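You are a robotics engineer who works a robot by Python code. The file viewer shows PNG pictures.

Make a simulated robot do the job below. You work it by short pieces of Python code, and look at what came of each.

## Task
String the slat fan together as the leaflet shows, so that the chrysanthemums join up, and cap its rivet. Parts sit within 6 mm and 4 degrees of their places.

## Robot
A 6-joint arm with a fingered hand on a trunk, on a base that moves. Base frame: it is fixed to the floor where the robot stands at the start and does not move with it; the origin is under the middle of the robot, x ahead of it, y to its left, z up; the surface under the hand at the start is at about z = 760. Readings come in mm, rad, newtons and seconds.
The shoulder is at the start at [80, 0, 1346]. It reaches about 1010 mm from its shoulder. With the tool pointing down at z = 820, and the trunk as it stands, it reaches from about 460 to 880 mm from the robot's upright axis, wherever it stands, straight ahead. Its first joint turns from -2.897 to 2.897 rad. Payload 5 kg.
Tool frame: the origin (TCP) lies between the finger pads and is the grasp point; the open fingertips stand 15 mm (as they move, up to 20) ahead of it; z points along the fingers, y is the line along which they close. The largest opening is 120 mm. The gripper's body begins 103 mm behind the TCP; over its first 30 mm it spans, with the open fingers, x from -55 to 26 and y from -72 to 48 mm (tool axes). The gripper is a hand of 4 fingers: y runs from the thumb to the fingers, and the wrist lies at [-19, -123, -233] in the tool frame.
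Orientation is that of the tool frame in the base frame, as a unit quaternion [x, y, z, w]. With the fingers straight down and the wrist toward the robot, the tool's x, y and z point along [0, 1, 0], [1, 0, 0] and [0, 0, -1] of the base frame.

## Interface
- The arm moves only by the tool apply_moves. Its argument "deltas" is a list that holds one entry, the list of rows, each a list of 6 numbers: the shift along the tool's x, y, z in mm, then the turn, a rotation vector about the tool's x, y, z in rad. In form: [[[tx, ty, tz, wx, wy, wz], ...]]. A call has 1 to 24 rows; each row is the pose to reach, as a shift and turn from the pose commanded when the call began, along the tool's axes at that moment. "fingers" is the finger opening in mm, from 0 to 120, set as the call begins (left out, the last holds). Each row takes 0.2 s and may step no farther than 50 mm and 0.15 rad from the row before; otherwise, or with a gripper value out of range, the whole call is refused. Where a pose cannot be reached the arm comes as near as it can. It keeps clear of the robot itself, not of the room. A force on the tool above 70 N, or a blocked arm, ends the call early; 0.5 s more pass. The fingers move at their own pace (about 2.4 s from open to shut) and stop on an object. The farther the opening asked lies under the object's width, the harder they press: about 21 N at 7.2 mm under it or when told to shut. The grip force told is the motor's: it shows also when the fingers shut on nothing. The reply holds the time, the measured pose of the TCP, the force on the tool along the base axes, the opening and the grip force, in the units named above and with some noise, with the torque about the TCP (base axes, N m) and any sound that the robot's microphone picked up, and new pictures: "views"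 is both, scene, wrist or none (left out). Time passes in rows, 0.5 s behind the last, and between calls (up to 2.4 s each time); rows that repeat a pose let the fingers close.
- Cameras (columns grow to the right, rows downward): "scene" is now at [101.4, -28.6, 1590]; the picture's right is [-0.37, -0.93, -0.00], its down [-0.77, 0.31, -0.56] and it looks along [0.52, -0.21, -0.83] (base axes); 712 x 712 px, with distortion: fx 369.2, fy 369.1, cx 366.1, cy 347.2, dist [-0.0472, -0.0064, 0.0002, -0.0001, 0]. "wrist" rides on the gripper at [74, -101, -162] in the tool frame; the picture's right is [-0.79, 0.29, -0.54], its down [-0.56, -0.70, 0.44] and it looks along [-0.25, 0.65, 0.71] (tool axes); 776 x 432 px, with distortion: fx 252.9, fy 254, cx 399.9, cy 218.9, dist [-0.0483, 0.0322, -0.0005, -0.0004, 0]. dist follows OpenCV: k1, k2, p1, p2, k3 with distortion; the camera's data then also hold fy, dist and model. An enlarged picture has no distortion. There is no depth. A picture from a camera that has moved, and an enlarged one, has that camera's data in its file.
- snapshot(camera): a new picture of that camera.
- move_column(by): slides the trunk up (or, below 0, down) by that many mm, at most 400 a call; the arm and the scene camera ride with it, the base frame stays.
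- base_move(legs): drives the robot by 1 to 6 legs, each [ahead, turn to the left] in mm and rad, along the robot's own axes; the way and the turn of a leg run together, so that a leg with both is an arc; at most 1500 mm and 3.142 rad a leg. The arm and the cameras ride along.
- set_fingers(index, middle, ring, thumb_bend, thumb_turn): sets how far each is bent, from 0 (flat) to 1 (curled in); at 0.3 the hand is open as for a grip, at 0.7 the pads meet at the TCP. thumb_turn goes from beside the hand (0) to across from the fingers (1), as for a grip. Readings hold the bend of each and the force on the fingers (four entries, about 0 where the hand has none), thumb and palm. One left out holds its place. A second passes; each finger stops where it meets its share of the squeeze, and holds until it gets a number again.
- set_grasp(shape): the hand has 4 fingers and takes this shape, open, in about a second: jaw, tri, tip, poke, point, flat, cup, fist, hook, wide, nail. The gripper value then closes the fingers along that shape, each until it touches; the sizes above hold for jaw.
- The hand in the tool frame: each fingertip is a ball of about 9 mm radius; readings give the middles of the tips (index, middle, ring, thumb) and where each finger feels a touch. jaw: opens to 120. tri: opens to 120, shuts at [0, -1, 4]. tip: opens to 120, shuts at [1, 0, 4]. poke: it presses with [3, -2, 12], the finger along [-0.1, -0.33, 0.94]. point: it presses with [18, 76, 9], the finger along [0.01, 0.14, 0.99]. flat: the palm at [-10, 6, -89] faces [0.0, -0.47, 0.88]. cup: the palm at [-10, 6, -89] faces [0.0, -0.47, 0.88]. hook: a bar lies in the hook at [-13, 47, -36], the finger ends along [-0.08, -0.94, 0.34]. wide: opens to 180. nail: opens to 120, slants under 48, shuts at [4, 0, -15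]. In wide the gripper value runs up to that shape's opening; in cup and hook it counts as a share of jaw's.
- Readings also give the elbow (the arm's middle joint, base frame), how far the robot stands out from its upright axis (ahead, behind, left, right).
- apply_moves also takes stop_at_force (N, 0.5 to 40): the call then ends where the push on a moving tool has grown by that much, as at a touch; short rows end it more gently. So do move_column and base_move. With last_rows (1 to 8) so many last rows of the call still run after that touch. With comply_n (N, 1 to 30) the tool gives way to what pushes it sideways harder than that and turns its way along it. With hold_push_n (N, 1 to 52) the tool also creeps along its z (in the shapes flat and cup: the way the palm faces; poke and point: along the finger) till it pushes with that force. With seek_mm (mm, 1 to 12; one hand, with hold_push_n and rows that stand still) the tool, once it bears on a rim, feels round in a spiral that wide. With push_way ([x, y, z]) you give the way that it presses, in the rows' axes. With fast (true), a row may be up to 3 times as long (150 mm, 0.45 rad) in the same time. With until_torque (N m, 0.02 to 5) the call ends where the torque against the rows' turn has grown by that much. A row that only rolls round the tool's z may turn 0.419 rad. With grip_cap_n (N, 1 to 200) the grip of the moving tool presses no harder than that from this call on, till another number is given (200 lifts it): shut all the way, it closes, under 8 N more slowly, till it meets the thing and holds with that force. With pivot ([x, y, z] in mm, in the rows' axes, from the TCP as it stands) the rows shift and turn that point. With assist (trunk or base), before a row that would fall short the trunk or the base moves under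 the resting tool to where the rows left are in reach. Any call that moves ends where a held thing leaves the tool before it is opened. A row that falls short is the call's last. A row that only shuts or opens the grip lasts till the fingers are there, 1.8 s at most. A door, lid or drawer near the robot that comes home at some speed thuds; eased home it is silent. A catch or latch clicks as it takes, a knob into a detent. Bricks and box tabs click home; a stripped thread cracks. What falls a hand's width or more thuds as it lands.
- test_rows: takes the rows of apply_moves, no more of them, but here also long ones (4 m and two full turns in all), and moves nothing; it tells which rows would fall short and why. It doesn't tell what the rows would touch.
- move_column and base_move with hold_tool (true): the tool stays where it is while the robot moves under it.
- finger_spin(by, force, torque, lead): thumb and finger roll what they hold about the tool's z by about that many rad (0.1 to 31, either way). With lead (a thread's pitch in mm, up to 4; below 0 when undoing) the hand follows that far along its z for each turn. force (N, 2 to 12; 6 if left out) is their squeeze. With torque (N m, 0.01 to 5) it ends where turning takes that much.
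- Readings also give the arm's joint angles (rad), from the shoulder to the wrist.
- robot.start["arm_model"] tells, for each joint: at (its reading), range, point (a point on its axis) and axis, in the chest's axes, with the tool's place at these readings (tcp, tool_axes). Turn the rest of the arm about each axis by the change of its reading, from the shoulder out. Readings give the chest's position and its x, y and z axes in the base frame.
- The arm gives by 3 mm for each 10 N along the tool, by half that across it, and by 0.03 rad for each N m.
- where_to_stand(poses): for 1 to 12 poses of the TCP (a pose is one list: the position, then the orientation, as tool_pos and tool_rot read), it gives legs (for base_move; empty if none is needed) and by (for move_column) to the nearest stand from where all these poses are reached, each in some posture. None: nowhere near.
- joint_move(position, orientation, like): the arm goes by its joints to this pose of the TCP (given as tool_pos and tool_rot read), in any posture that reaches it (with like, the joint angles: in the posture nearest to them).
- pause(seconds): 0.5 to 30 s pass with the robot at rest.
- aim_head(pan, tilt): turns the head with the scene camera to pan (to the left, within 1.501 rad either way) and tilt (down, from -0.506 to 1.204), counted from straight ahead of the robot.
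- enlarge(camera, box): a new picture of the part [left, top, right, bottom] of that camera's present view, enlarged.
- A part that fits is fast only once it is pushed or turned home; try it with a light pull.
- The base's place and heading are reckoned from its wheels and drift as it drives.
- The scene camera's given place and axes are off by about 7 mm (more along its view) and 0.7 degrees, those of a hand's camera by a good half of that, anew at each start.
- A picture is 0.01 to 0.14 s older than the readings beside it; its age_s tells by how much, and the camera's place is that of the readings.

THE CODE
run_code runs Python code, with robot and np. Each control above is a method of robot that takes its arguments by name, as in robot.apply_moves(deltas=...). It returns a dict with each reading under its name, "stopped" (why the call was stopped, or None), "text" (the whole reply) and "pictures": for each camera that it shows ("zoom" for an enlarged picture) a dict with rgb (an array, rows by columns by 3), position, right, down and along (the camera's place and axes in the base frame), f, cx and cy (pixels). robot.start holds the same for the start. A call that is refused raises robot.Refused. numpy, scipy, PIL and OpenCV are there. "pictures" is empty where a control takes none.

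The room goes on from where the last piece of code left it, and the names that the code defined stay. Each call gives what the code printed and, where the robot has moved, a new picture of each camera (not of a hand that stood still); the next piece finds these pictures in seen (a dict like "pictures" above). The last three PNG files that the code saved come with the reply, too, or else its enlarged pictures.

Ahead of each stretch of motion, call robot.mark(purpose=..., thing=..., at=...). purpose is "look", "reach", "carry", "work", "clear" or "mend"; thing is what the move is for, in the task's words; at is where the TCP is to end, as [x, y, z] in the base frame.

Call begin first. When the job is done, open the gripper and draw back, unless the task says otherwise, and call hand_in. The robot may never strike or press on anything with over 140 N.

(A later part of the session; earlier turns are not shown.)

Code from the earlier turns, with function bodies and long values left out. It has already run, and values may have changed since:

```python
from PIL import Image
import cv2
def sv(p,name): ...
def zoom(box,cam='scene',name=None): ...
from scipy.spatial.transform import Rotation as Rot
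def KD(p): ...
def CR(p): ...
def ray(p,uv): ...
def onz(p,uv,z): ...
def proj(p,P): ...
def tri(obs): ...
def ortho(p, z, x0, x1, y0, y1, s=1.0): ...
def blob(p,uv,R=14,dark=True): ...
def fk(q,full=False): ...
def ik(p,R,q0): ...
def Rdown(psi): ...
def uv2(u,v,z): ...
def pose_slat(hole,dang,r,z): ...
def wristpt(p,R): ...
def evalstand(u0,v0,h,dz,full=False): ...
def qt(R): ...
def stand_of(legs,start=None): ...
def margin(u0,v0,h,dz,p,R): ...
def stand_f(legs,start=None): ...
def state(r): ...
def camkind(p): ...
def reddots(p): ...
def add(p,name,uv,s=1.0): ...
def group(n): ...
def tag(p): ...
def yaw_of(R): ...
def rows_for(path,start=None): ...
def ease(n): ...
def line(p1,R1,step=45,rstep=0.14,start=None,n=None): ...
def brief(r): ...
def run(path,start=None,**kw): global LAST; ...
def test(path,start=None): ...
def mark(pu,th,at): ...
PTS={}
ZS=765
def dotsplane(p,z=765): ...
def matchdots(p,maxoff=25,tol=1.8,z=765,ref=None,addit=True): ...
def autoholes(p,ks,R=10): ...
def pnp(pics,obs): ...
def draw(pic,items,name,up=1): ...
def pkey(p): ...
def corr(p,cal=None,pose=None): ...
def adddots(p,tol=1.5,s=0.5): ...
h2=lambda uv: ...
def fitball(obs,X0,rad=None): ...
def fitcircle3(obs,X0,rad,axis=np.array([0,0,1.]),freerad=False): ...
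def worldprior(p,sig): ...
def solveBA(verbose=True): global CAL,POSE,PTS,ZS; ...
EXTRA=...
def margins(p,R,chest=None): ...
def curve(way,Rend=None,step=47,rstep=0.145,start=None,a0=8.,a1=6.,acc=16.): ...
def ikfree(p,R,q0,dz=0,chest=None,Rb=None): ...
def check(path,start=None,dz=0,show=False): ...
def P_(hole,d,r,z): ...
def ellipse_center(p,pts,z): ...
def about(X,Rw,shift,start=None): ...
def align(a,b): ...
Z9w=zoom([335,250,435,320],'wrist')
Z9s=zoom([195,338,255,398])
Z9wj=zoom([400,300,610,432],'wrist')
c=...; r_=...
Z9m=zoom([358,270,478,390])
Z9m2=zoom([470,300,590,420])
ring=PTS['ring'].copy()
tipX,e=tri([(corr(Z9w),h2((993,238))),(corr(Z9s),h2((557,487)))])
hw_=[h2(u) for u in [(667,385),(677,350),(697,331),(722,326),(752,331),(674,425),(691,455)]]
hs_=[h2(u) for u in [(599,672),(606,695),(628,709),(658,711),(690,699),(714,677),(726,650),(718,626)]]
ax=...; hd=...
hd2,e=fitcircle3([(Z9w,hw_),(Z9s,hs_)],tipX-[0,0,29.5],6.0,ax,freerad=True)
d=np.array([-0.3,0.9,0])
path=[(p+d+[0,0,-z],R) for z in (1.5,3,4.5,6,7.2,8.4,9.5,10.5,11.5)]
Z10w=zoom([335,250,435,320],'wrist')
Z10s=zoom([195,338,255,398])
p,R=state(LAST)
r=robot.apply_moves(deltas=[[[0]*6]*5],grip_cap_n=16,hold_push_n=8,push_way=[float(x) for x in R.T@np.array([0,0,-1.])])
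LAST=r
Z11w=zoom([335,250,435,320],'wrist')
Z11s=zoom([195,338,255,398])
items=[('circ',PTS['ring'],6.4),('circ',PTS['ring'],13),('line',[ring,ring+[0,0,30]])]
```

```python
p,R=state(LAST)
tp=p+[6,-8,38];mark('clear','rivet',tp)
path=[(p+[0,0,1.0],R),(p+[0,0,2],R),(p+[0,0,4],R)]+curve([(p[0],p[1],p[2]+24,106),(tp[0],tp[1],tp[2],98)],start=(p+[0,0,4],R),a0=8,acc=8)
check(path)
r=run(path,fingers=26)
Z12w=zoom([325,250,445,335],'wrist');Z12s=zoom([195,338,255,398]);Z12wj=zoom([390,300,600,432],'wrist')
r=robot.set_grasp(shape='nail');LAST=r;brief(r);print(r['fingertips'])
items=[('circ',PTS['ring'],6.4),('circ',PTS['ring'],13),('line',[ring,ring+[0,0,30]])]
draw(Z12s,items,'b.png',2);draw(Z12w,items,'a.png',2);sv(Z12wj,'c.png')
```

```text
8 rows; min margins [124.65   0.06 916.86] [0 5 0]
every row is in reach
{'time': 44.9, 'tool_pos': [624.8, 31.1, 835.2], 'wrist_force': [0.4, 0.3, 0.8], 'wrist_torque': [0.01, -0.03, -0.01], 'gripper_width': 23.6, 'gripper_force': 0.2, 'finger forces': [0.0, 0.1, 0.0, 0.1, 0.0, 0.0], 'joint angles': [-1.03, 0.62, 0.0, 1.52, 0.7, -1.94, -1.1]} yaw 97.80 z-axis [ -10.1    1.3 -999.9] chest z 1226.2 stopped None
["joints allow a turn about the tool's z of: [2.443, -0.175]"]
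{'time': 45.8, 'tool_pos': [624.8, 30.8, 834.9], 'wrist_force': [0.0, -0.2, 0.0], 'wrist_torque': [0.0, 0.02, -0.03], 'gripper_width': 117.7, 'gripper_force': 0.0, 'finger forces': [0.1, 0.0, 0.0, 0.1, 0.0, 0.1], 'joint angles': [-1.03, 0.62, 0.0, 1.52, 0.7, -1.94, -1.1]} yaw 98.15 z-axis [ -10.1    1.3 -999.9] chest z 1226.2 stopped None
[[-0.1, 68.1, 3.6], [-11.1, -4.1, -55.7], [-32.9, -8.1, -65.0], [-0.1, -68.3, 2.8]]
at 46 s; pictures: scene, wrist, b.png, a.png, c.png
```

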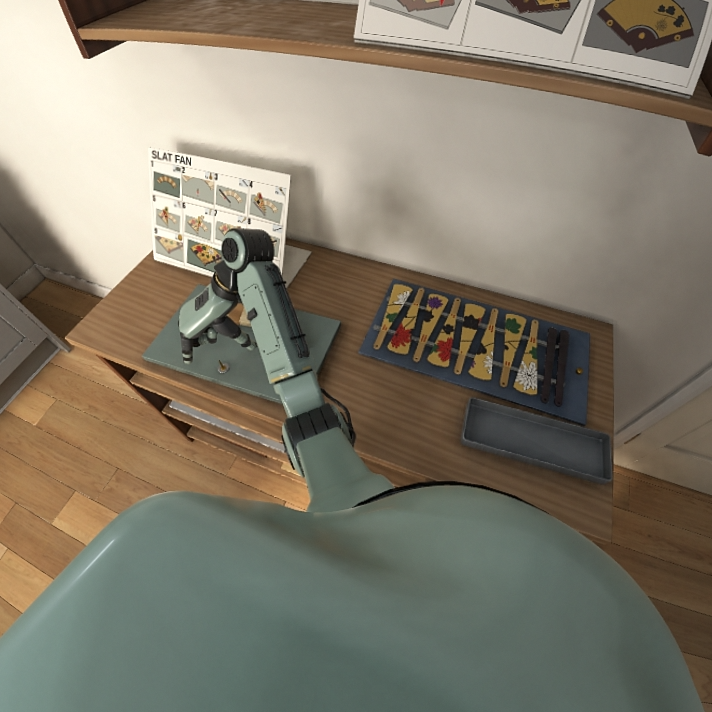

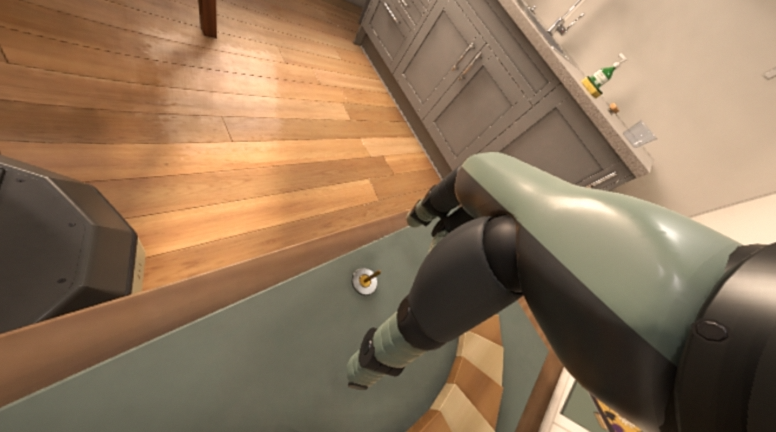

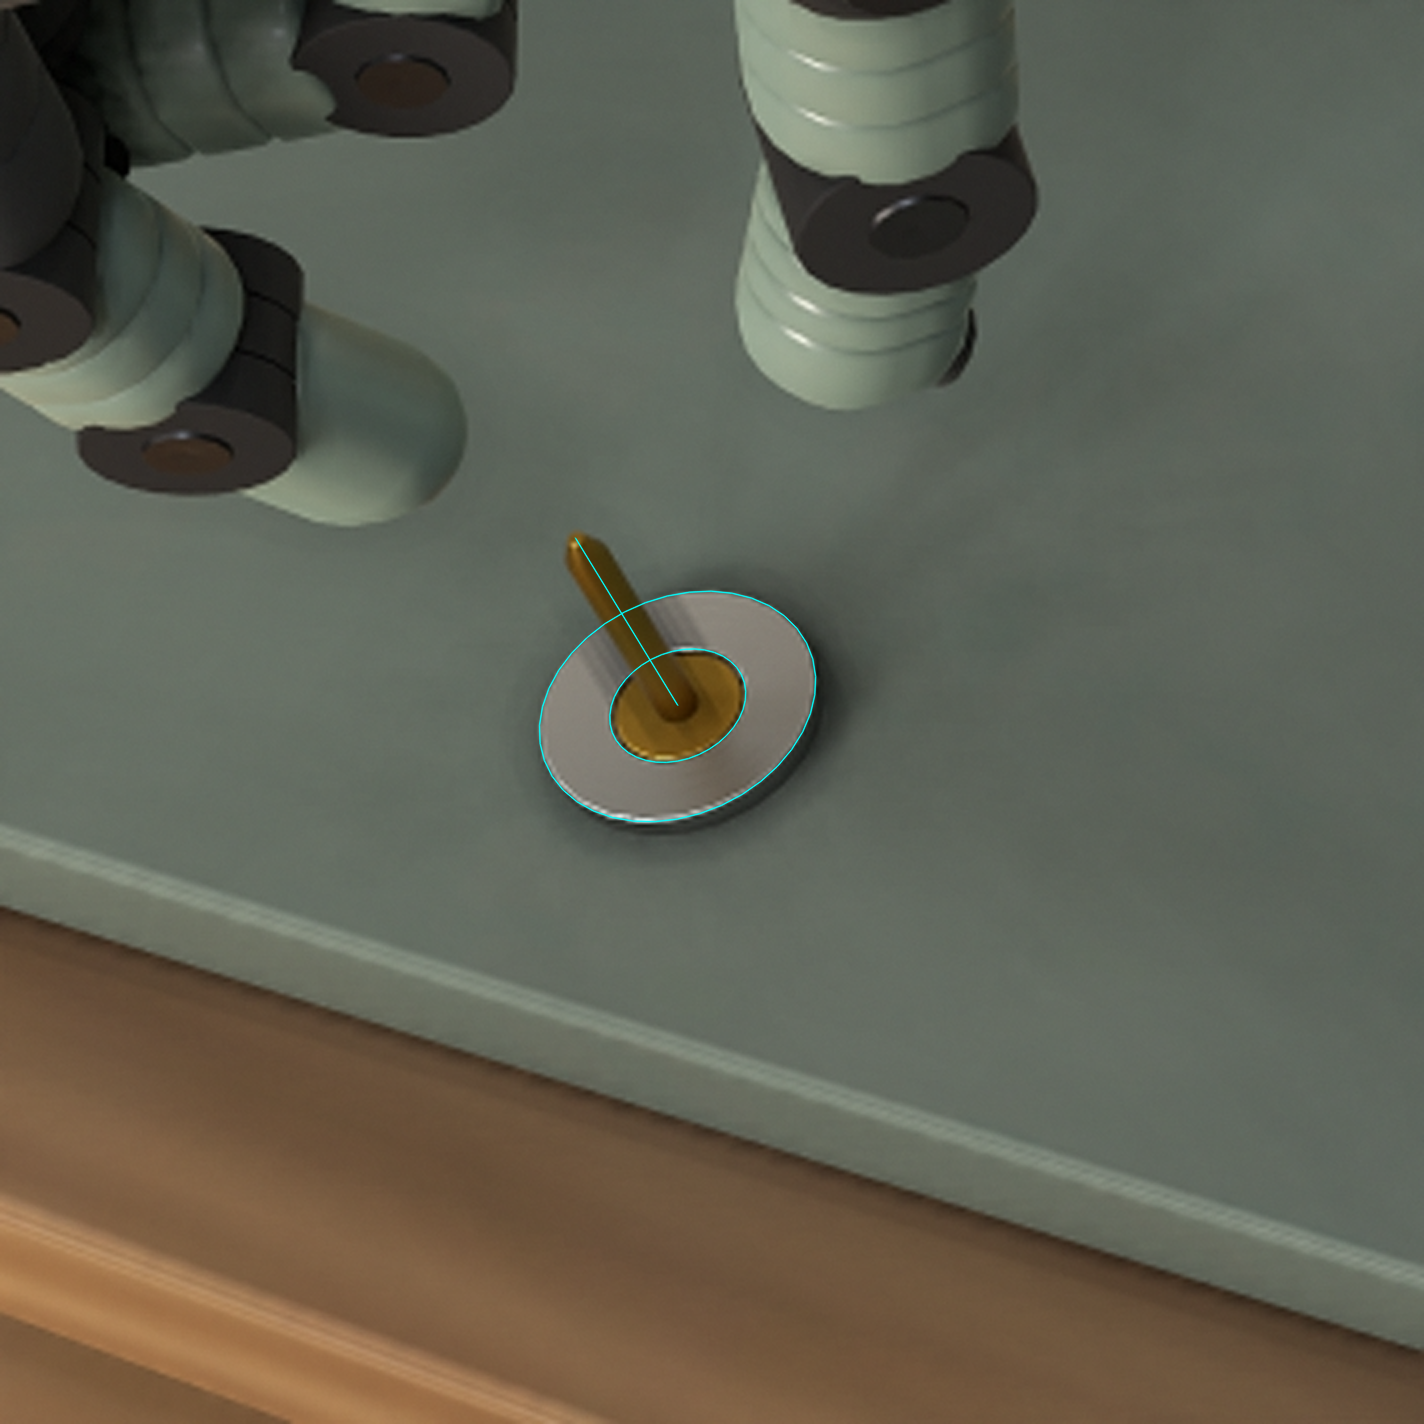

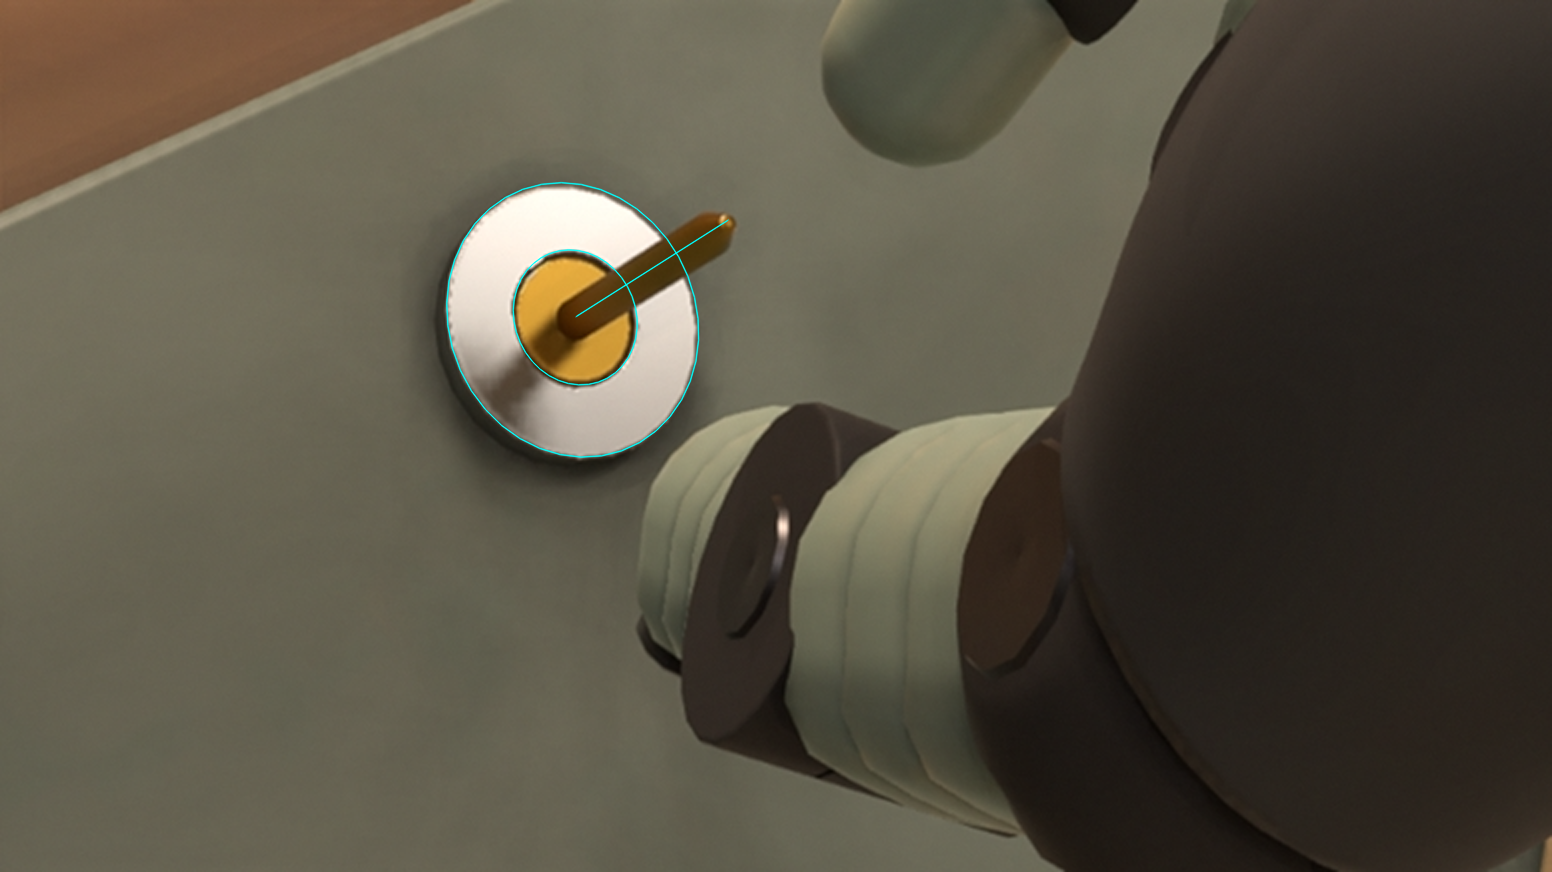

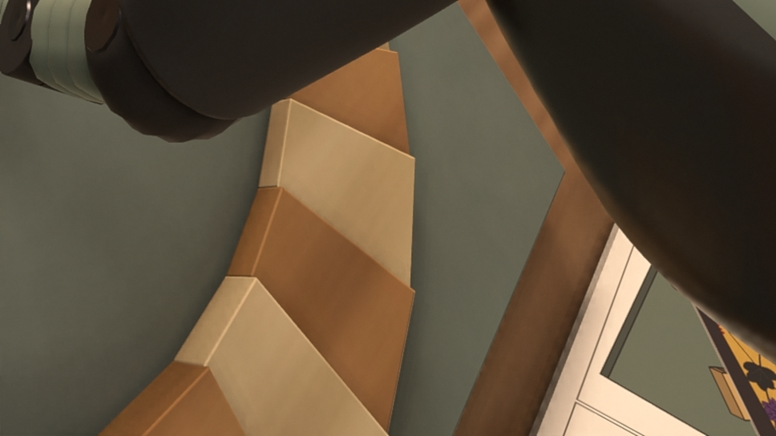

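```python
add(Z12w,'pin',h2((727.5,221)),0.7);add(Z12s,'pin',h2((577,539)),0.7);add(Z12w,'ring',h2((575.7,318)),0.7);add(Z12s,'ring',h2((677.5,705)),0.7)
for n,uv in {'o1':(398,52),'i2':(290,99),'o2':(414.5,157),'i3':(283,186.5),'o3':(414.5,290.5),'i4':(256,277),'i5':(207,366)}.items(): add(Z12wj,n,uv,1.0)
EXTRA+=[([('pin',0,1),('ring',0,-1)],0,0.2),([('pin',1,1),('ring',1,-1)],0,0.2)]
sd=solveBA();ring=PTS['ring'].copy();print(ring,PTS['pin'])
def strip(p,hole,ang,z,r0=-15,r1=220,w=35,s=4,R=None):
    d=np.array([np.cos(np.radians(ang)),np.sin(np.radians(ang)),0]);l=np.array([-d[1],d[0],0]);h=np.array([hole[0],hole[1],z])
    rs=np.arange(r0,r1,1/s);ws=np.arange(w,-w-1e-6,-1/s)
    Wg,Rg=np.meshgrid(ws,rs,indexing='ij');P=h+Rg.ravel()[:,None]*d+Wg.ravel()[:,None]*l
    uv=proj(corr(p),P).astype(np.float32)
    return cv2.remap(p['rgb'],uv[:,0].reshape(Rg.shape),uv[:,1].reshape(Rg.shape),cv2.INTER_CUBIC),rs,ws
ims=[]
for n in ('gA','gB'):
    im,rs,ws=strip(Z9m2,PTS[n],-28,PTS[n][2],w=20,s=6);im=np.clip(im*2.2,0,255).astype(np.uint8);im[len(ws)//2,::4]=(0,255,255);ims.append(im)
for k,pp in ((1,Z9m),(4,Z9m2)):
    im,rs,ws=strip(pp,PTS['h%d'%k],-28,ZS,w=32,s=6);im[len(ws)//2,::4]=(0,255,255);ims.append(im)
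Image.fromarray(np.vstack(ims)).save('a.png');print(PTS['gA'],PTS['gB'],ZS)
```

```text
s [ -1.74  -0.32 -12.18   3.95   3.17   1.94] [0.65 1.57 2.2  0.71 1.28 1.85]
w [-2.04 -2.35  3.8   0.19  1.94  1.27] [1.46 1.34 1.94 1.37 1.32 1.68]
zs 772.6650520445369 2.5744018286260832
w [583.8 -96.1 962.4] [-0.3  -0.01 -0.32 -0.56 -0.55  0.68]
s [ 150.3 -224.6 1472.5] [ 0.08 -0.13  0.01  0.03 -0.08 -0.05]
w [565.9 -80.3 997.3] [-0.14 -0.01  0.18  0.37  0.24 -0.39]
s [ 150.5 -224.6 1472.4] [-0.05 -0.02 -0.03  0.01 -0.02 -0.  ]
s 4275 1 rms 0.31 ring [-0.35 -0.28] | s 2176 19 rms 0.11 d15 [0.26 0.02] | s 2111 17 rms 0.12 d21 [-0.36 -0.14] | w 1281 2 rms 0.17 pin [-0.16  0.27] | s 4275 2 rms 0.25 pin [-0.34 -0.11] | w 815 7 rms 0.63 i3 [-1.54 -0.09] | 
[613.14  37.72 777.58] [613.09  37.71 807.47]
[ 442.87 -652.08  773.89] [ 431.17 -678.23  774.07] 772.6650520445369
at 46 s; pictures: a.png
```

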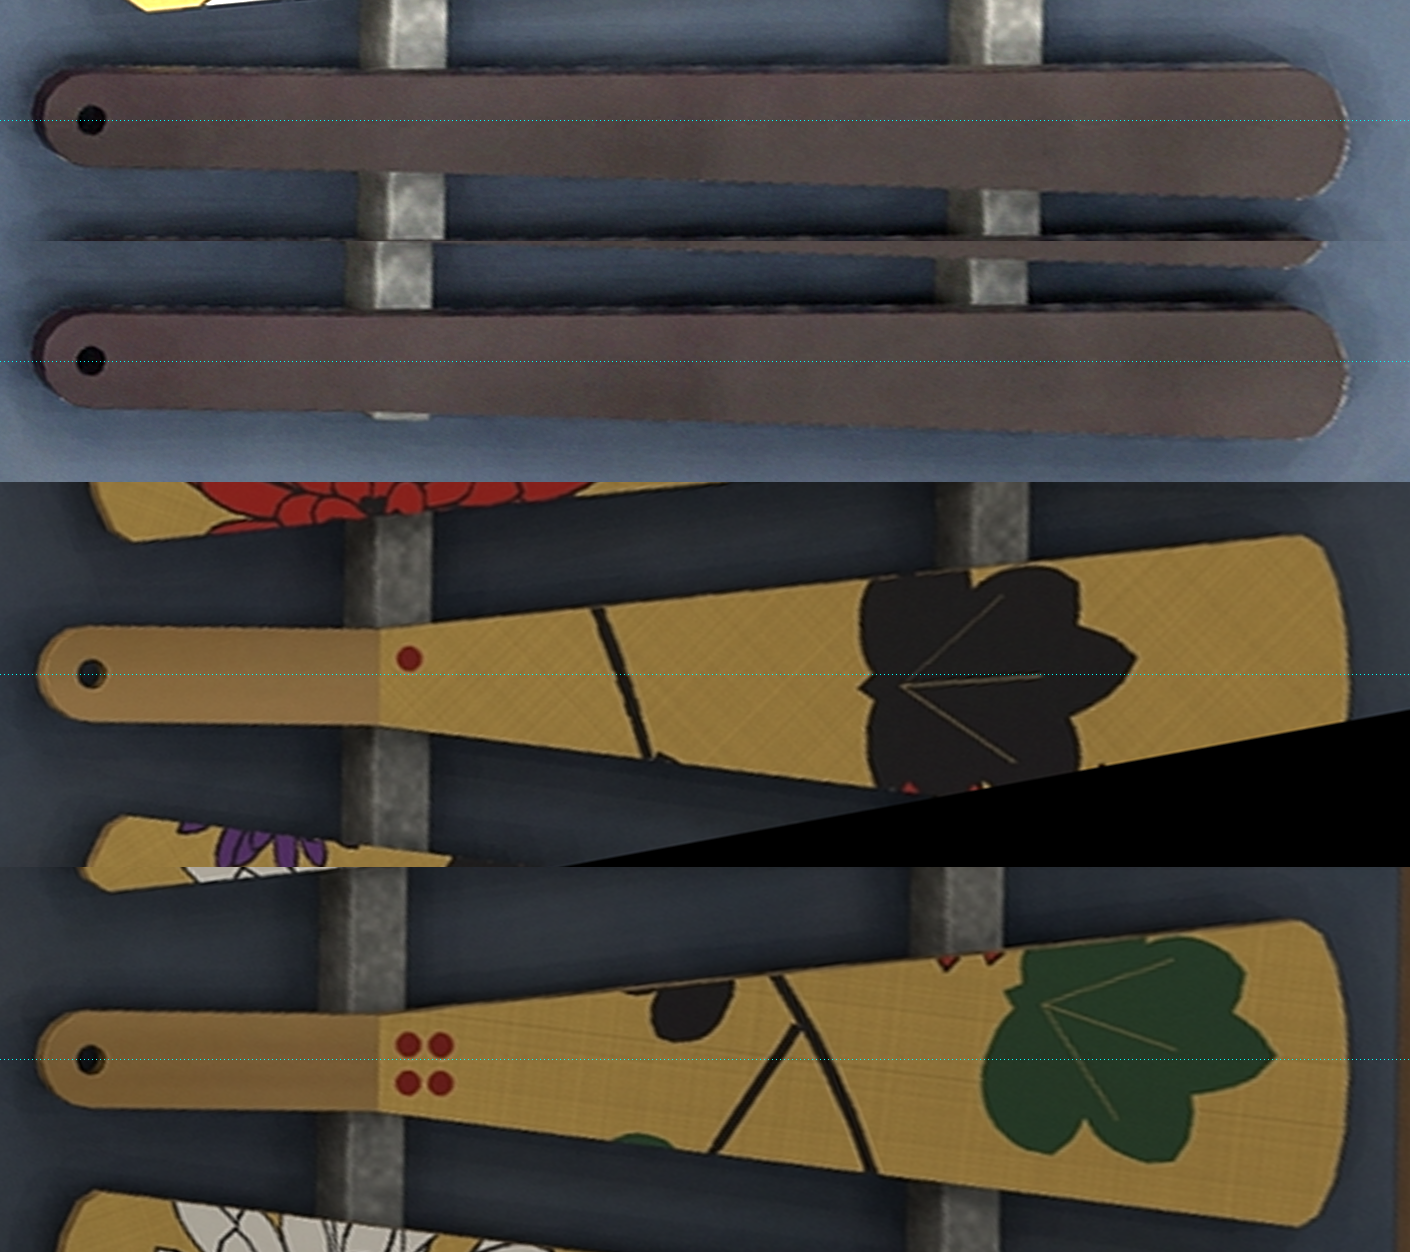

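```python
def dirv(a): return np.array([np.cos(np.radians(a)),np.sin(np.radians(a)),0])
gp=PTS['gB']+96*dirv(-28.64);print(gp)
path=curve([(655,-90,836,72),(640,-400,830,42),(560,-650,818,45),(gp[0],gp[1],808,52)])
check(path,show=True)
print(ikfree(np.array([gp[0],gp[1],760]),Rdown(61.4),np.array(LAST['joint angles'])),ikfree(np.array([gp[0],gp[1],790]),Rdown(61.4),np.array(LAST['joint angles'])))
```

```text
[ 515.42 -724.24  774.07]
[626.89  26.21 835.03] 97 [-1.02  0.62  0.    1.52  0.7  -1.94 -1.09] [155.57   0.07 916.51]
[633.18  11.62 835.36] 93 [-0.99  0.6   0.    1.55  0.69 -1.93 -1.05] [162.05   0.08 912.66]
[643.15 -15.87 835.74] 86 [-0.94  0.58  0.    1.6   0.67 -1.91 -0.99] [172.93   0.1  906.37]
[652.27 -54.75 835.96] 78 [-0.87  0.55  0.    1.66  0.65 -1.89 -0.92] [187.04   0.11 898.55]
[654.97 -99.79 835.99] 71 [-0.79  0.51  0.    1.72  0.63 -1.89 -0.87] [203.39   0.11 889.98]
[ 654.24 -145.05  835.63] 64 [-0.71  0.48  0.    1.78  0.62 -1.9  -0.83] [217.52   0.11 882.87]
[ 652.82 -190.3   834.96] 58 [-0.63  0.46  0.    1.82  0.62 -1.9  -0.81] [227.48   0.11 877.94]
[ 650.89 -235.52  834.1 ] 53 [-0.55  0.44  0.    1.84  0.62 -1.9  -0.8 ] [232.91   0.11 875.13]
[ 648.52 -280.72  833.11] 48 [-0.46  0.44  0.    1.84  0.62 -1.9  -0.81] [233.55   0.11 874.43]
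[ 645.71 -325.89  832.  ] 45 [-0.38  0.45  0.    1.82  0.62 -1.9  -0.83] [229.07   0.1  875.99]
[ 642.42 -371.02  830.81] 42 [-0.3   0.47  0.    1.78  0.64 -1.91 -0.87] [218.95   0.1  880.17]
[ 638.21 -416.07  829.53] 42 [-0.21  0.5   0.    1.72  0.66 -1.92 -0.94] [202.79   0.09 887.53]
[ 629.93 -460.54  828.06] 42 [-0.14  0.54  0.    1.65  0.68 -1.93 -1.01] [185.73   0.07 895.85]
[ 618.01 -504.17  826.38] 43 [-0.06  0.57  0.    1.58  0.7  -1.95 -1.09] [168.45   0.06 904.87]
[ 603.46 -546.99  824.45] 43 [ 0.01  0.61  0.    1.5   0.71 -1.96 -1.18] [150.22   0.04 915.19]
[ 586.93 -589.08  822.21] 44 [ 0.08  0.66  0.    1.41  0.71 -1.98 -1.27] [130.55   0.03 927.38]
[ 568.93 -630.53  819.52] 44 [ 0.15  0.71  0.    1.3   0.71 -1.98 -1.37] [109.07   0.03 942.21]
[ 549.43 -671.21  815.92] 46 [ 0.21  0.77  0.    1.17  0.7  -1.98 -1.49] [ 84.97   0.03 961.19]
[ 530.89 -702.48  811.73] 49 [ 0.26  0.83  0.    1.04  0.68 -1.98 -1.62] [ 62.94   0.02 981.46]
[ 518.87 -719.68  808.84] 51 [ 0.28  0.88  0.    0.94  0.66 -1.98 -1.7 ] [ 49.96   0.02 995.35]
[ 515.42 -724.24  808.  ] 52 [ 0.29  0.89  0.    0.92  0.66 -1.98 -1.73] [ 46.5    0.02 999.39]
21 rows; min margins [ 46.5    0.02 874.43] [20 18  8]
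every row is in reach
(array([ 0.27,  0.96,  0.  ,  0.63,  0.58, -1.89, -1.99]), array([  16.51,    0.11, 1024.93])) (array([ 0.27,  0.95,  0.  ,  0.73,  0.6 , -1.97, -1.93]), array([  25.48,    0.04, 1022.32]))
at 46 s; pictures: scene, wrist
```

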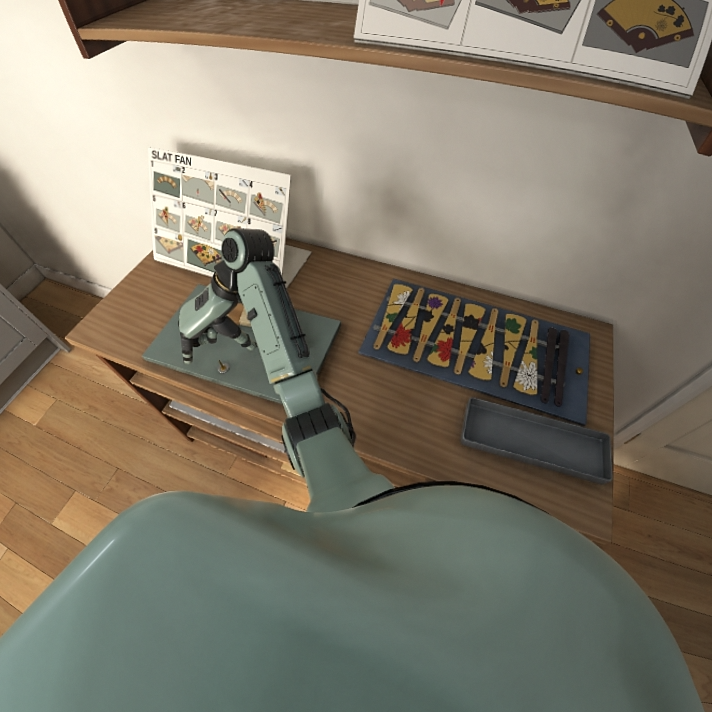

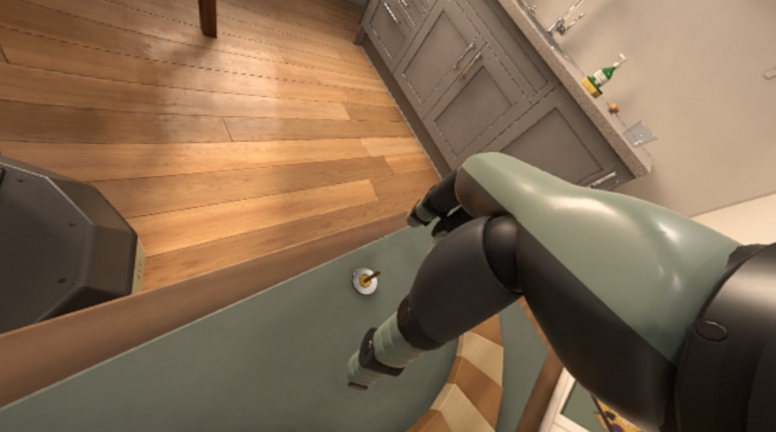

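```python
mark('reach','first guard',path[-1][0])
r=run(path,fingers=29);print(r['fingertips'],r['bend'])
Z13w=zoom([335,205,475,325],'wrist',name='a.png');Z13s=zoom([520,315,610,405],name='b.png')
```

```text
{'time': 50.3, 'tool_pos': [514.1, -725.0, 808.3], 'wrist_force': [-0.2, 0.2, -0.1], 'wrist_torque': [0.03, 0.0, 0.05], 'gripper_width': 29.8, 'gripper_force': 0.1, 'finger forces': [0.0, 0.0, 0.0, 0.0, 0.0, 0.0], 'joint angles': [0.3, 0.88, 0.0, 0.93, 0.66, -1.98, -1.73]} yaw 51.93 z-axis [    7.      1.8 -1000. ] chest z 1226.2 stopped None
["joints allow a turn about the tool's z of: [3.316, 0.0]"]
[[4.1, 23.7, -15.0], [-11.2, -4.7, -54.4], [-32.9, -8.1, -65.0], [2.6, -25.6, -16.6]] [0.71, 0.93, 0.95, 0.48, 1.0]
at 50 s; pictures: scene, wrist, a.png, b.png
```

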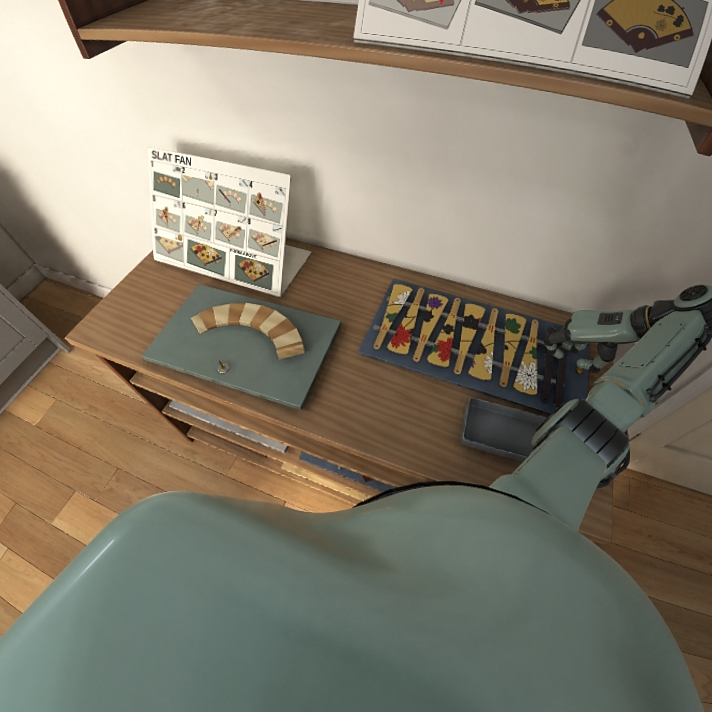

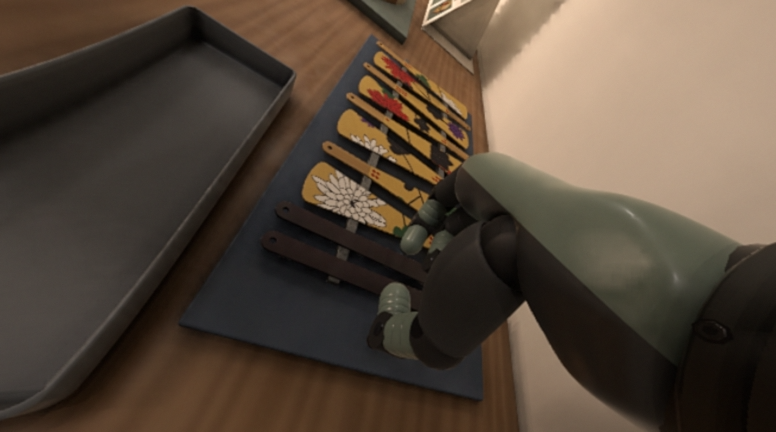

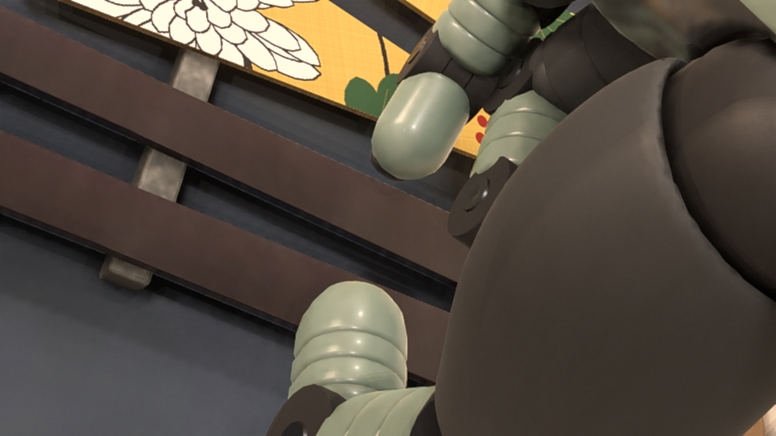

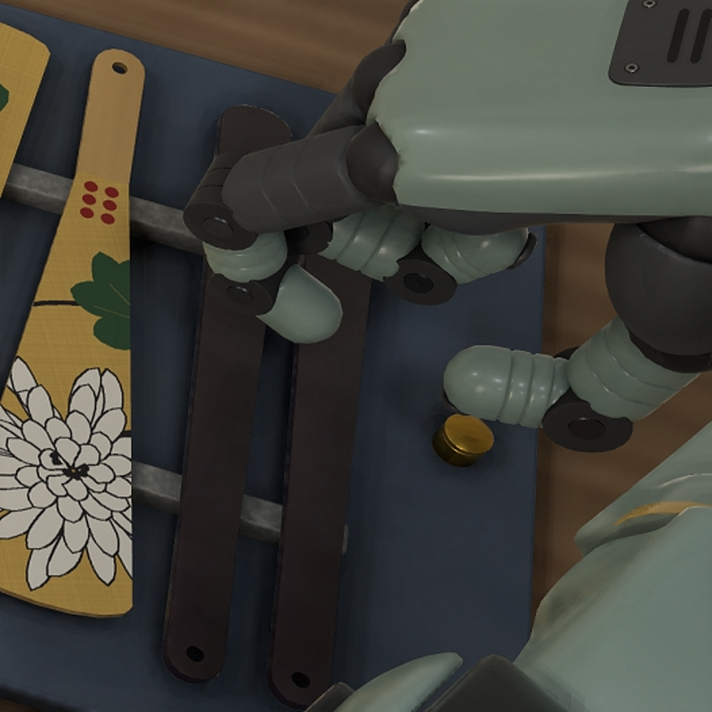

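```python
Z13w2=zoom([300,60,470,220],'wrist');Z13w3=zoom([245,185,365,275],'wrist');Z13m=zoom([358,270,478,390]);Z13m2=zoom([450,295,560,405])
print(adddots(Z13w2),adddots(Z13m),adddots(Z13m2),adddots(Z13s))
for n in ('gA','gB'): print(n,proj(corr(Z13w3),PTS[n]))
sd=solveBA()
p,R=state(LAST);ft=np.array(LAST['fingertips'])
bi=fitball([(Z13w,[(372,142),(378,165),(400,179),(425,175),(445,157),(376,122)]),(Z13s,[(342,315),(336,331),(320,341),(300,342),(335,297)])],p+R@ft[0])
bt=fitball([(Z13w,[(296,335),(310,305),(330,287),(355,281),(385,290),(403,315)]),(Z13s,[(443,380),(450,360),(468,348),(490,346),(448,398),(462,412)])],p+R@ft[3])
print(bi,R.T@(bi[0][:3]-p),ft[0]);print(bt,R.T@(bt[0][:3]-p),ft[3])
for n,a,b in (('thumb joint',(293,432),(586,427)),('index joint',(412,63),(240,294))):
    X,e=tri([(corr(Z13w),a),(corr(Z13s),b)]);print(n,R.T@(X-p),e)
Zn1=zoom([385,220,435,270],'wrist');Zn2=zoom([545,340,600,385])
items=[('ball',p+R@ft[0],9),('ball',p+R@ft[3],9),('line',[p+R@np.array([3,-40,-6]),p+R@np.array([3,40,-6])])]
draw(Zn1,items,'a.png',1);draw(Zn2,items,'b.png',2);draw(Z13w3,[('circ',PTS['gA'],2.4),('circ',PTS['gB'],2.4)],'c.png')
```

```text
(8, 8, array([ 0.97,  0.71, -0.  ])) (19, 19, array([ 0.24, -0.09,  0.  ])) (21, 21, array([ 0.37, -0.05, -0.  ])) (6, 6, array([ 0.27, -0.16, -0.  ]))
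gA [[303.58 117.82]]
gB [[240.23 263.9 ]]
s [ -1.75  -0.59 -12.61   3.89   3.55   2.47] [0.64 1.54 2.12 0.69 0.98 1.29]
w [-1.69 -1.97  3.88 -0.09  2.15  1.76] [1.41 1.22 1.85 1.1  1.08 1.23]
zs 772.4118548089516 2.5167607186066108
w [565.9 -80.3 997.3] [-0.17  0.01  0.16  0.34  0.22 -0.36]
s [ 150.5 -224.6 1472.4] [-0.06  0.   -0.04 -0.   -0.02 -0.01]
w [ 390.5 -760.2  967.9] [ 0.24 -0.24  0.23  0.26  0.04  0.05]
s [ 150.3 -225.1 1472.4] [-0.02 -0.07  0.16  0.1   0.03 -0.13]
s 4275 2 rms 0.25 pin [-0.34 -0.11] | w 815 7 rms 0.63 i3 [-1.55 -0.09] | w 681 8 rms 0.08 d33 [ 0.19 -0.1 ] | s 2176 19 rms 0.14 d2 [0.35 0.1 ] | s 2330 21 rms 0.15 d18 [-0.35 -0.19] | s 2772 6 rms 0.18 d30 [0.34 0.08] | 
(array([ 524.15, -703.73,  816.38,    8.5 ]), np.float64(0.15870484095153484)) [ 5.17 22.99 -7.97] [  4.1  23.7 -15. ]
(array([ 494.91, -742.44,  817.82,   10.34]), np.float64(0.19009417829621522)) [  4.32 -25.5   -9.69] [  2.6 -25.6 -16.6]
thumb joint [ 14.11 -49.79 -19.66] [np.float64(0.16332569464290517), np.float64(0.16332569464306945)]
index joint [11.04 42.   -9.96] [np.float64(0.8025248293367397), np.float64(0.8025248293365436)]
at 50 s; pictures: a.png, b.png, c.png
```

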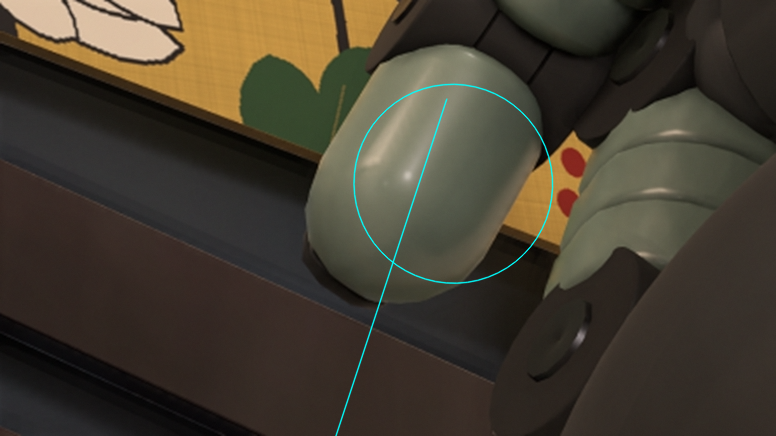

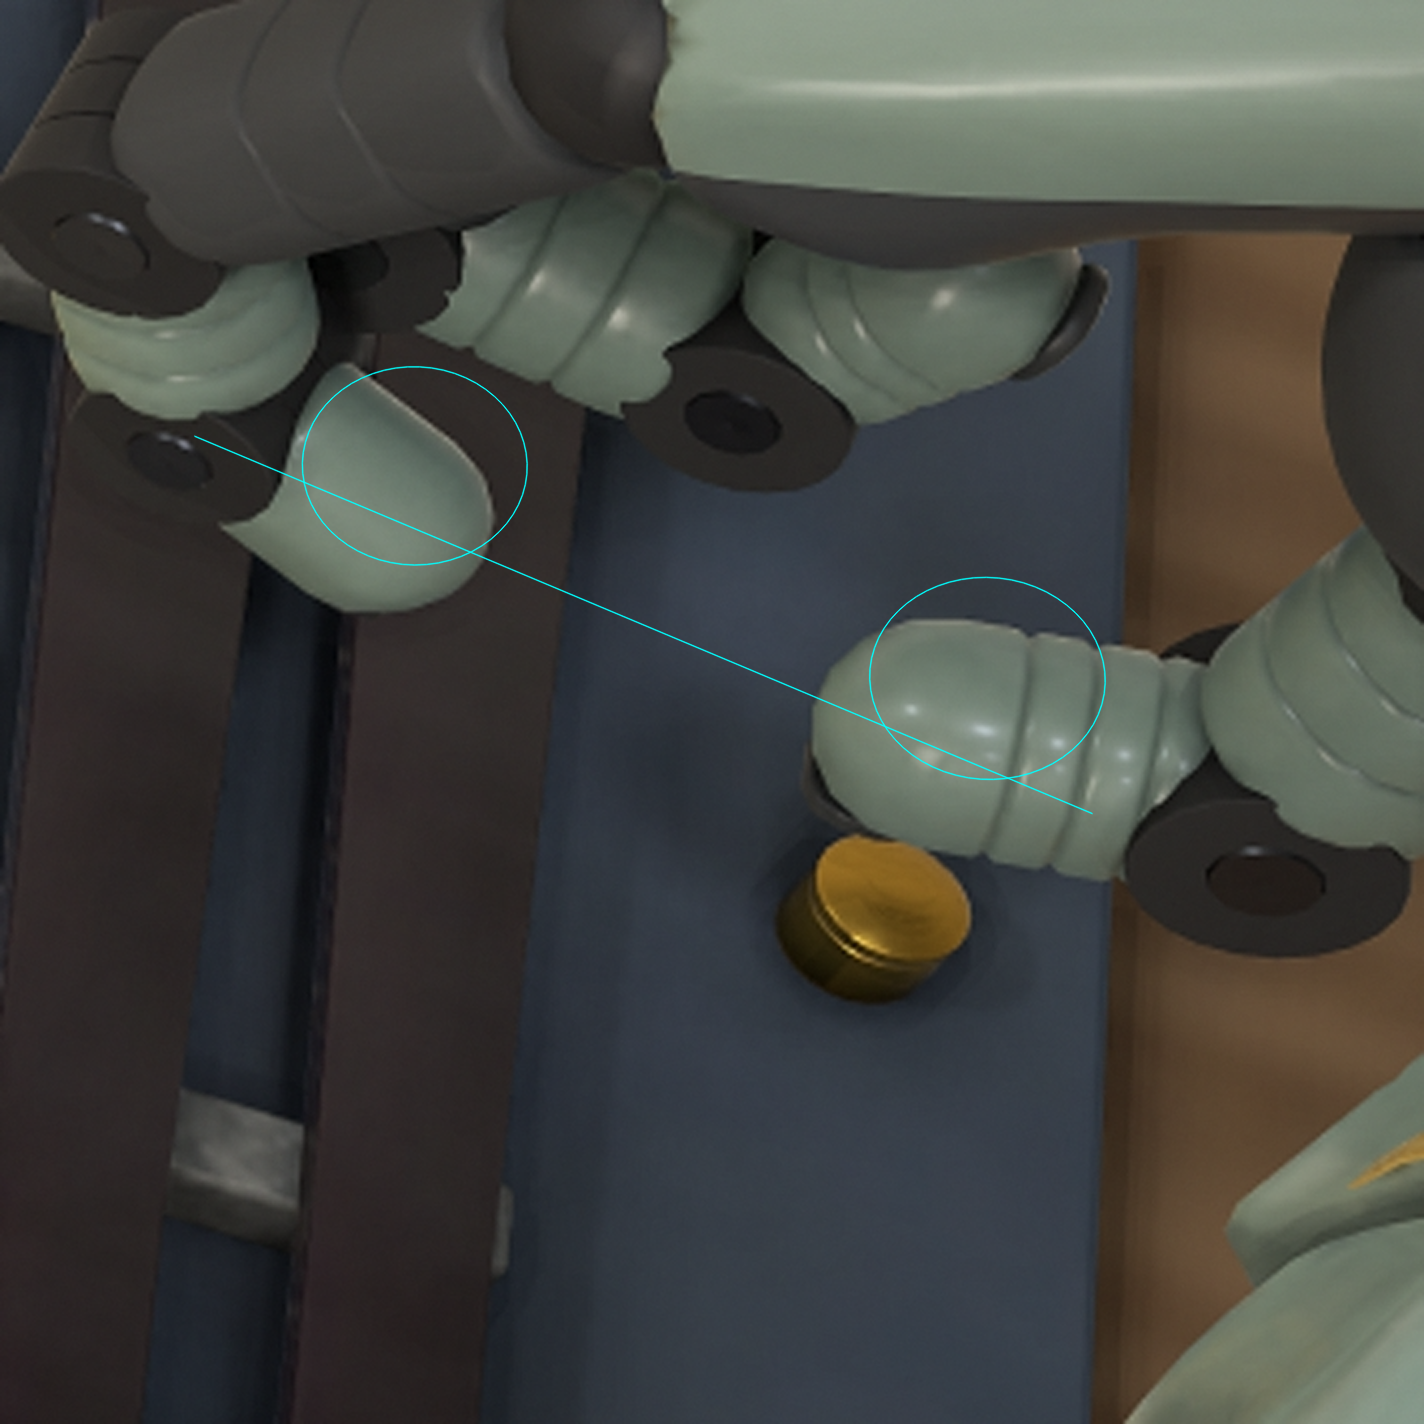

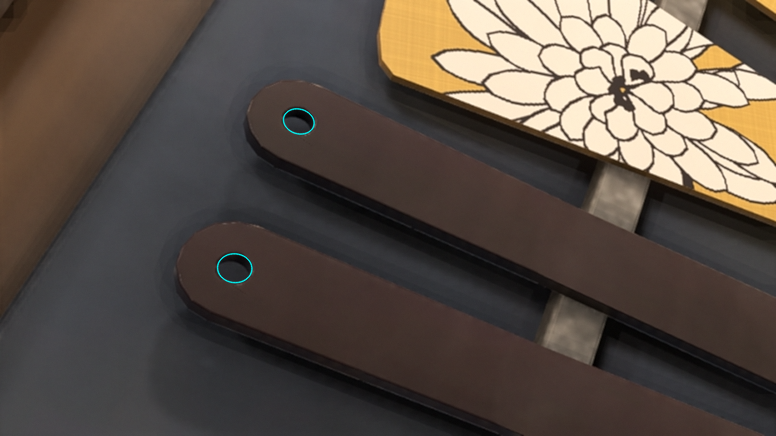

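```python
def plane(pic,a,b):
    o,v1=ray(corr(pic),a);_,v2=ray(corr(pic),b);n=np.cross(v1,v2);return o,n/np.linalg.norm(n)
def capsule(lines,X0):
    Ns=[plane(*l) for l in lines];N=np.array([n for o,n in Ns])
    m1=N[0]+N[1]*np.sign(N[0]@N[1]);m2=N[2]+N[3]*np.sign(N[2]@N[3]);d=np.cross(m1,m2);d/=np.linalg.norm(d)
    return R.T@d,[abs((X0-o)@n) for o,n in Ns]
print('index',capsule([(Zn1,(320,165),(375,65)),(Zn1,(480,270),(540,160)),(Zn2,h2((355,368)),h2((470,462))),(Zn2,h2((225,527)),h2((335,603)))],bi[0][:3]))
print('thumb',capsule([(Z13w,(296,335),(290,390)),(Z13w,(407,345),(407,388)),(Zn2,h2((960,620)),h2((1190,660))),(Zn2,h2((890,840)),h2((1120,880)))],bt[0][:3]))
def onx(pic,uv,x):
    o,v=ray(corr(pic),uv);o=R.T@(o-p);v=R.T@v;return o+v*(x-o[0])/v[0]
for x in (4.3,8,10): print('thumb nail',x,onx(Zn2,h2((805,775)),x),onx(Zn2,h2((812,797)),x),onx(Zn2,h2((850,826)),x))
for x in (5.2,9,11): print('index nail',x,onx(Zn1,(303,255),x),onx(Zn1,(322,285),x),onx(Zn1,(360,303),x))
A=zoom([556,360,576,380]);B=zoom([395,238,425,258],'wrist')
def bright(p_,g=0.6): return (255*(p_['rgb']/255.)**g).astype(np.uint8)
Image.fromarray(bright(A)).save('a.png');Image.fromarray(bright(B)).save('b.png')
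Image.fromarray(bright(Z12w)[260:380,290:400]).resize((770,840),Image.BICUBIC).save('c.png')
```

```text
index (array([-0.03,  0.94, -0.33]), [np.float64(8.298423457070303), np.float64(9.306902557951775), np.float64(8.557832293819692), np.float64(8.530018354884369)])
thumb (array([-0.19, -0.97, -0.16]), [np.float64(10.561443565960683), np.float64(10.314985307476606), np.float64(10.169501946890403), np.float64(10.312579566028466)])
thumb nail 4.3 [  4.3  -19.36   2.79] [  4.3  -21.11   5.18] [  4.3  -25.25   6.81]
thumb nail 8 [  8.   -18.17  -1.44] [  8.   -19.91   0.93] [  8.   -24.03   2.55]
thumb nail 10 [ 10.   -17.53  -3.73] [ 10.   -19.26  -1.36] [ 10.   -23.36   0.25]
index nail 5.2 [ 5.2  25.69  9.27] [ 5.2  18.91  2.46] [ 5.2  12.75 -6.82]
index nail 9 [ 9.   19.01  0.34] [ 9.   12.59 -6.11] [  9.     6.76 -14.9 ]
index nail 11 [11.   15.49 -4.37] [ 11.     9.26 -10.62] [ 11.     3.61 -19.15]
at 50 s; pictures: a.png, b.png, c.png
```

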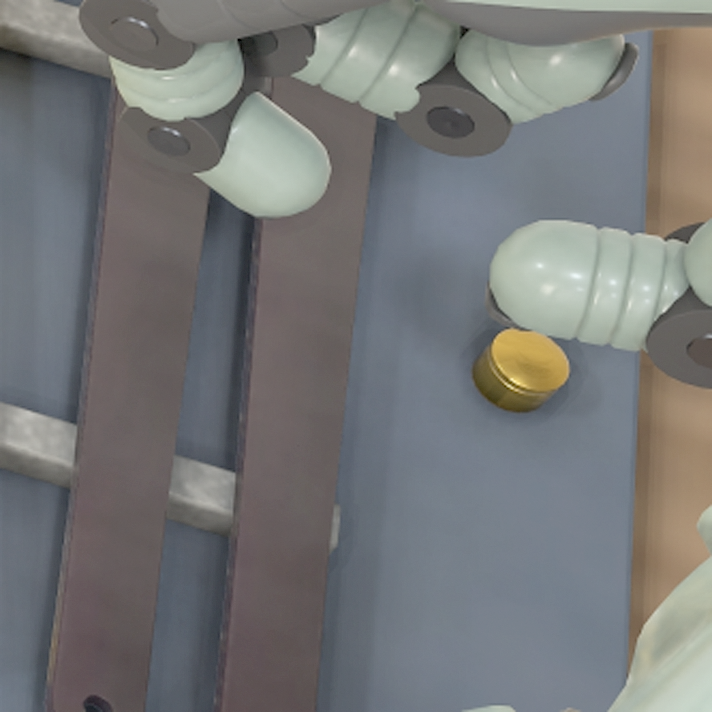

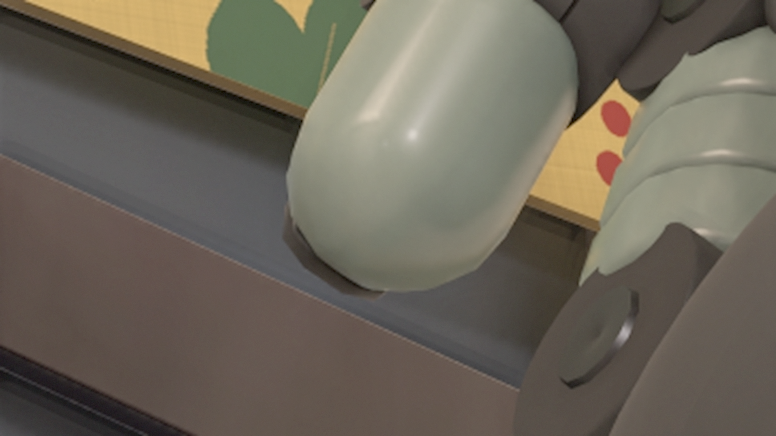

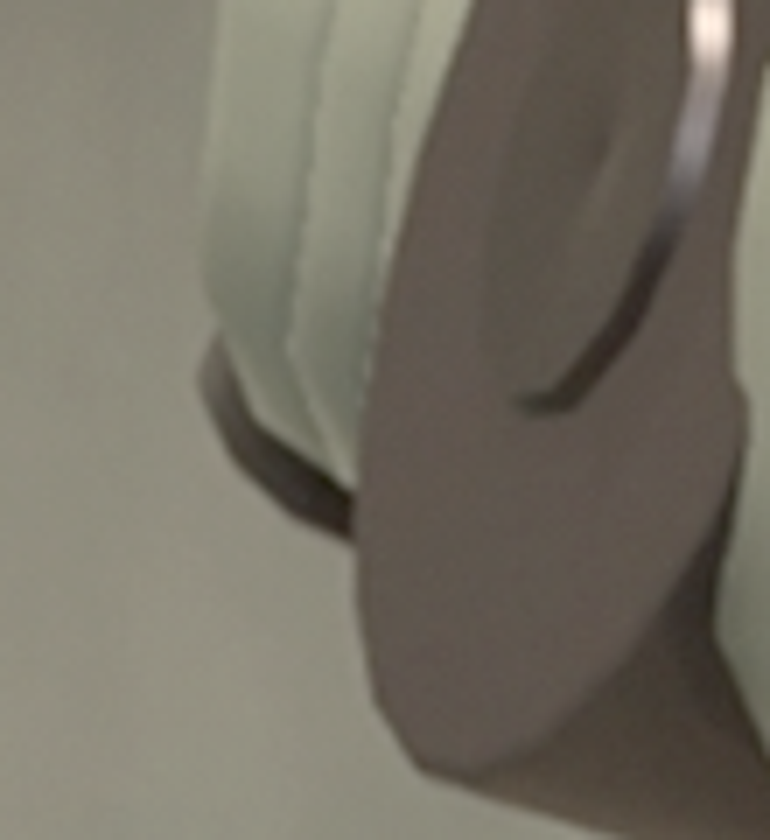

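```python
q=corr(Z13w);Rc=CR(q).T;p,R=state(LAST)
XR=Rc.T@R;XT=Rc.T@(p-q['position'])
def hand(pic):
    q=corr(pic);Rc=CR(q).T;return q['position']+Rc@XT,Rc@XR
def Rgrip(ang,roll=0,pitch=0):
    # roll>0 lifts the index side
    return Rdown(ang+90)@Rot.from_rotvec([-np.radians(roll),0,0]).as_matrix()@Rot.from_rotvec([0,np.radians(pitch),0]).as_matrix()
Rg=Rgrip(-28.64,4);print(Rg[:,1])
gB=PTS['gB'].copy();gpt=gB+86*dirv(-28.64)
NAIL=np.array([4.8,-0.4,0.8])
def tcp_for(X,Rr,nail=None): return X-Rr@(NAIL if nail is None else nail)
for dz in (8,-2): print(ikfree(tcp_for(gpt+[0,0,dz],Rg),Rg,LAST['joint angles']))
tp=tcp_for(gpt+[0,0,7],Rg);st=hand(Z13w)
path=line(tp,Rg,step=7,rstep=0.05,start=st);check(path)
mark('reach','first guard',tp)
r=run(path,start=st,fingers=16,grip_cap_n=6);print(r['fingertips'])
Z14w=zoom([365,230,455,320],'wrist',name='a.png');Z14s=zoom([525,335,605,415],name='b.png');Z14w2=zoom([300,60,470,220],'wrist');Z14w3=zoom([245,175,365,265],'wrist',name='c.png')
```

```text
[0.48 0.88 0.07]
(array([ 0.3 ,  0.98,  0.  ,  0.64,  0.65, -1.95, -1.97]), array([  17.12,    0.05, 1030.49]))
(array([ 0.3 ,  0.98,  0.  ,  0.6 ,  0.64, -1.92, -1.99]), array([  14.06,    0.08, 1032.42]))
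6 rows; min margins [  16.82    0.02 1000.8 ] [5 0 0]
every row is in reach
{'time': 51.9, 'tool_pos': [510.2, -722.0, 781.1], 'wrist_force': [-0.4, 0.4, 0.8], 'wrist_torque': [0.06, -0.03, -0.01], 'gripper_width': 16.4, 'gripper_force': 0.1, 'finger forces': [0.1, 0.0, 0.1, 0.0, 0.0, 0.0], 'joint angles': [0.3, 0.97, 0.0, 0.65, 0.65, -1.96, -1.97]} yaw 61.37 z-axis [  29.9   60.5 -997.7] chest z 1226.2 stopped None
["joints allow a turn about the tool's z of: [3.491, -0.175]"]
[[5.2, 17.3, -14.0], [-11.2, -4.7, -54.4], [-32.9, -8.1, -65.0], [3.0, -18.2, -15.8]]
at 52 s; pictures: scene, wrist, a.png, b.png, c.png
```

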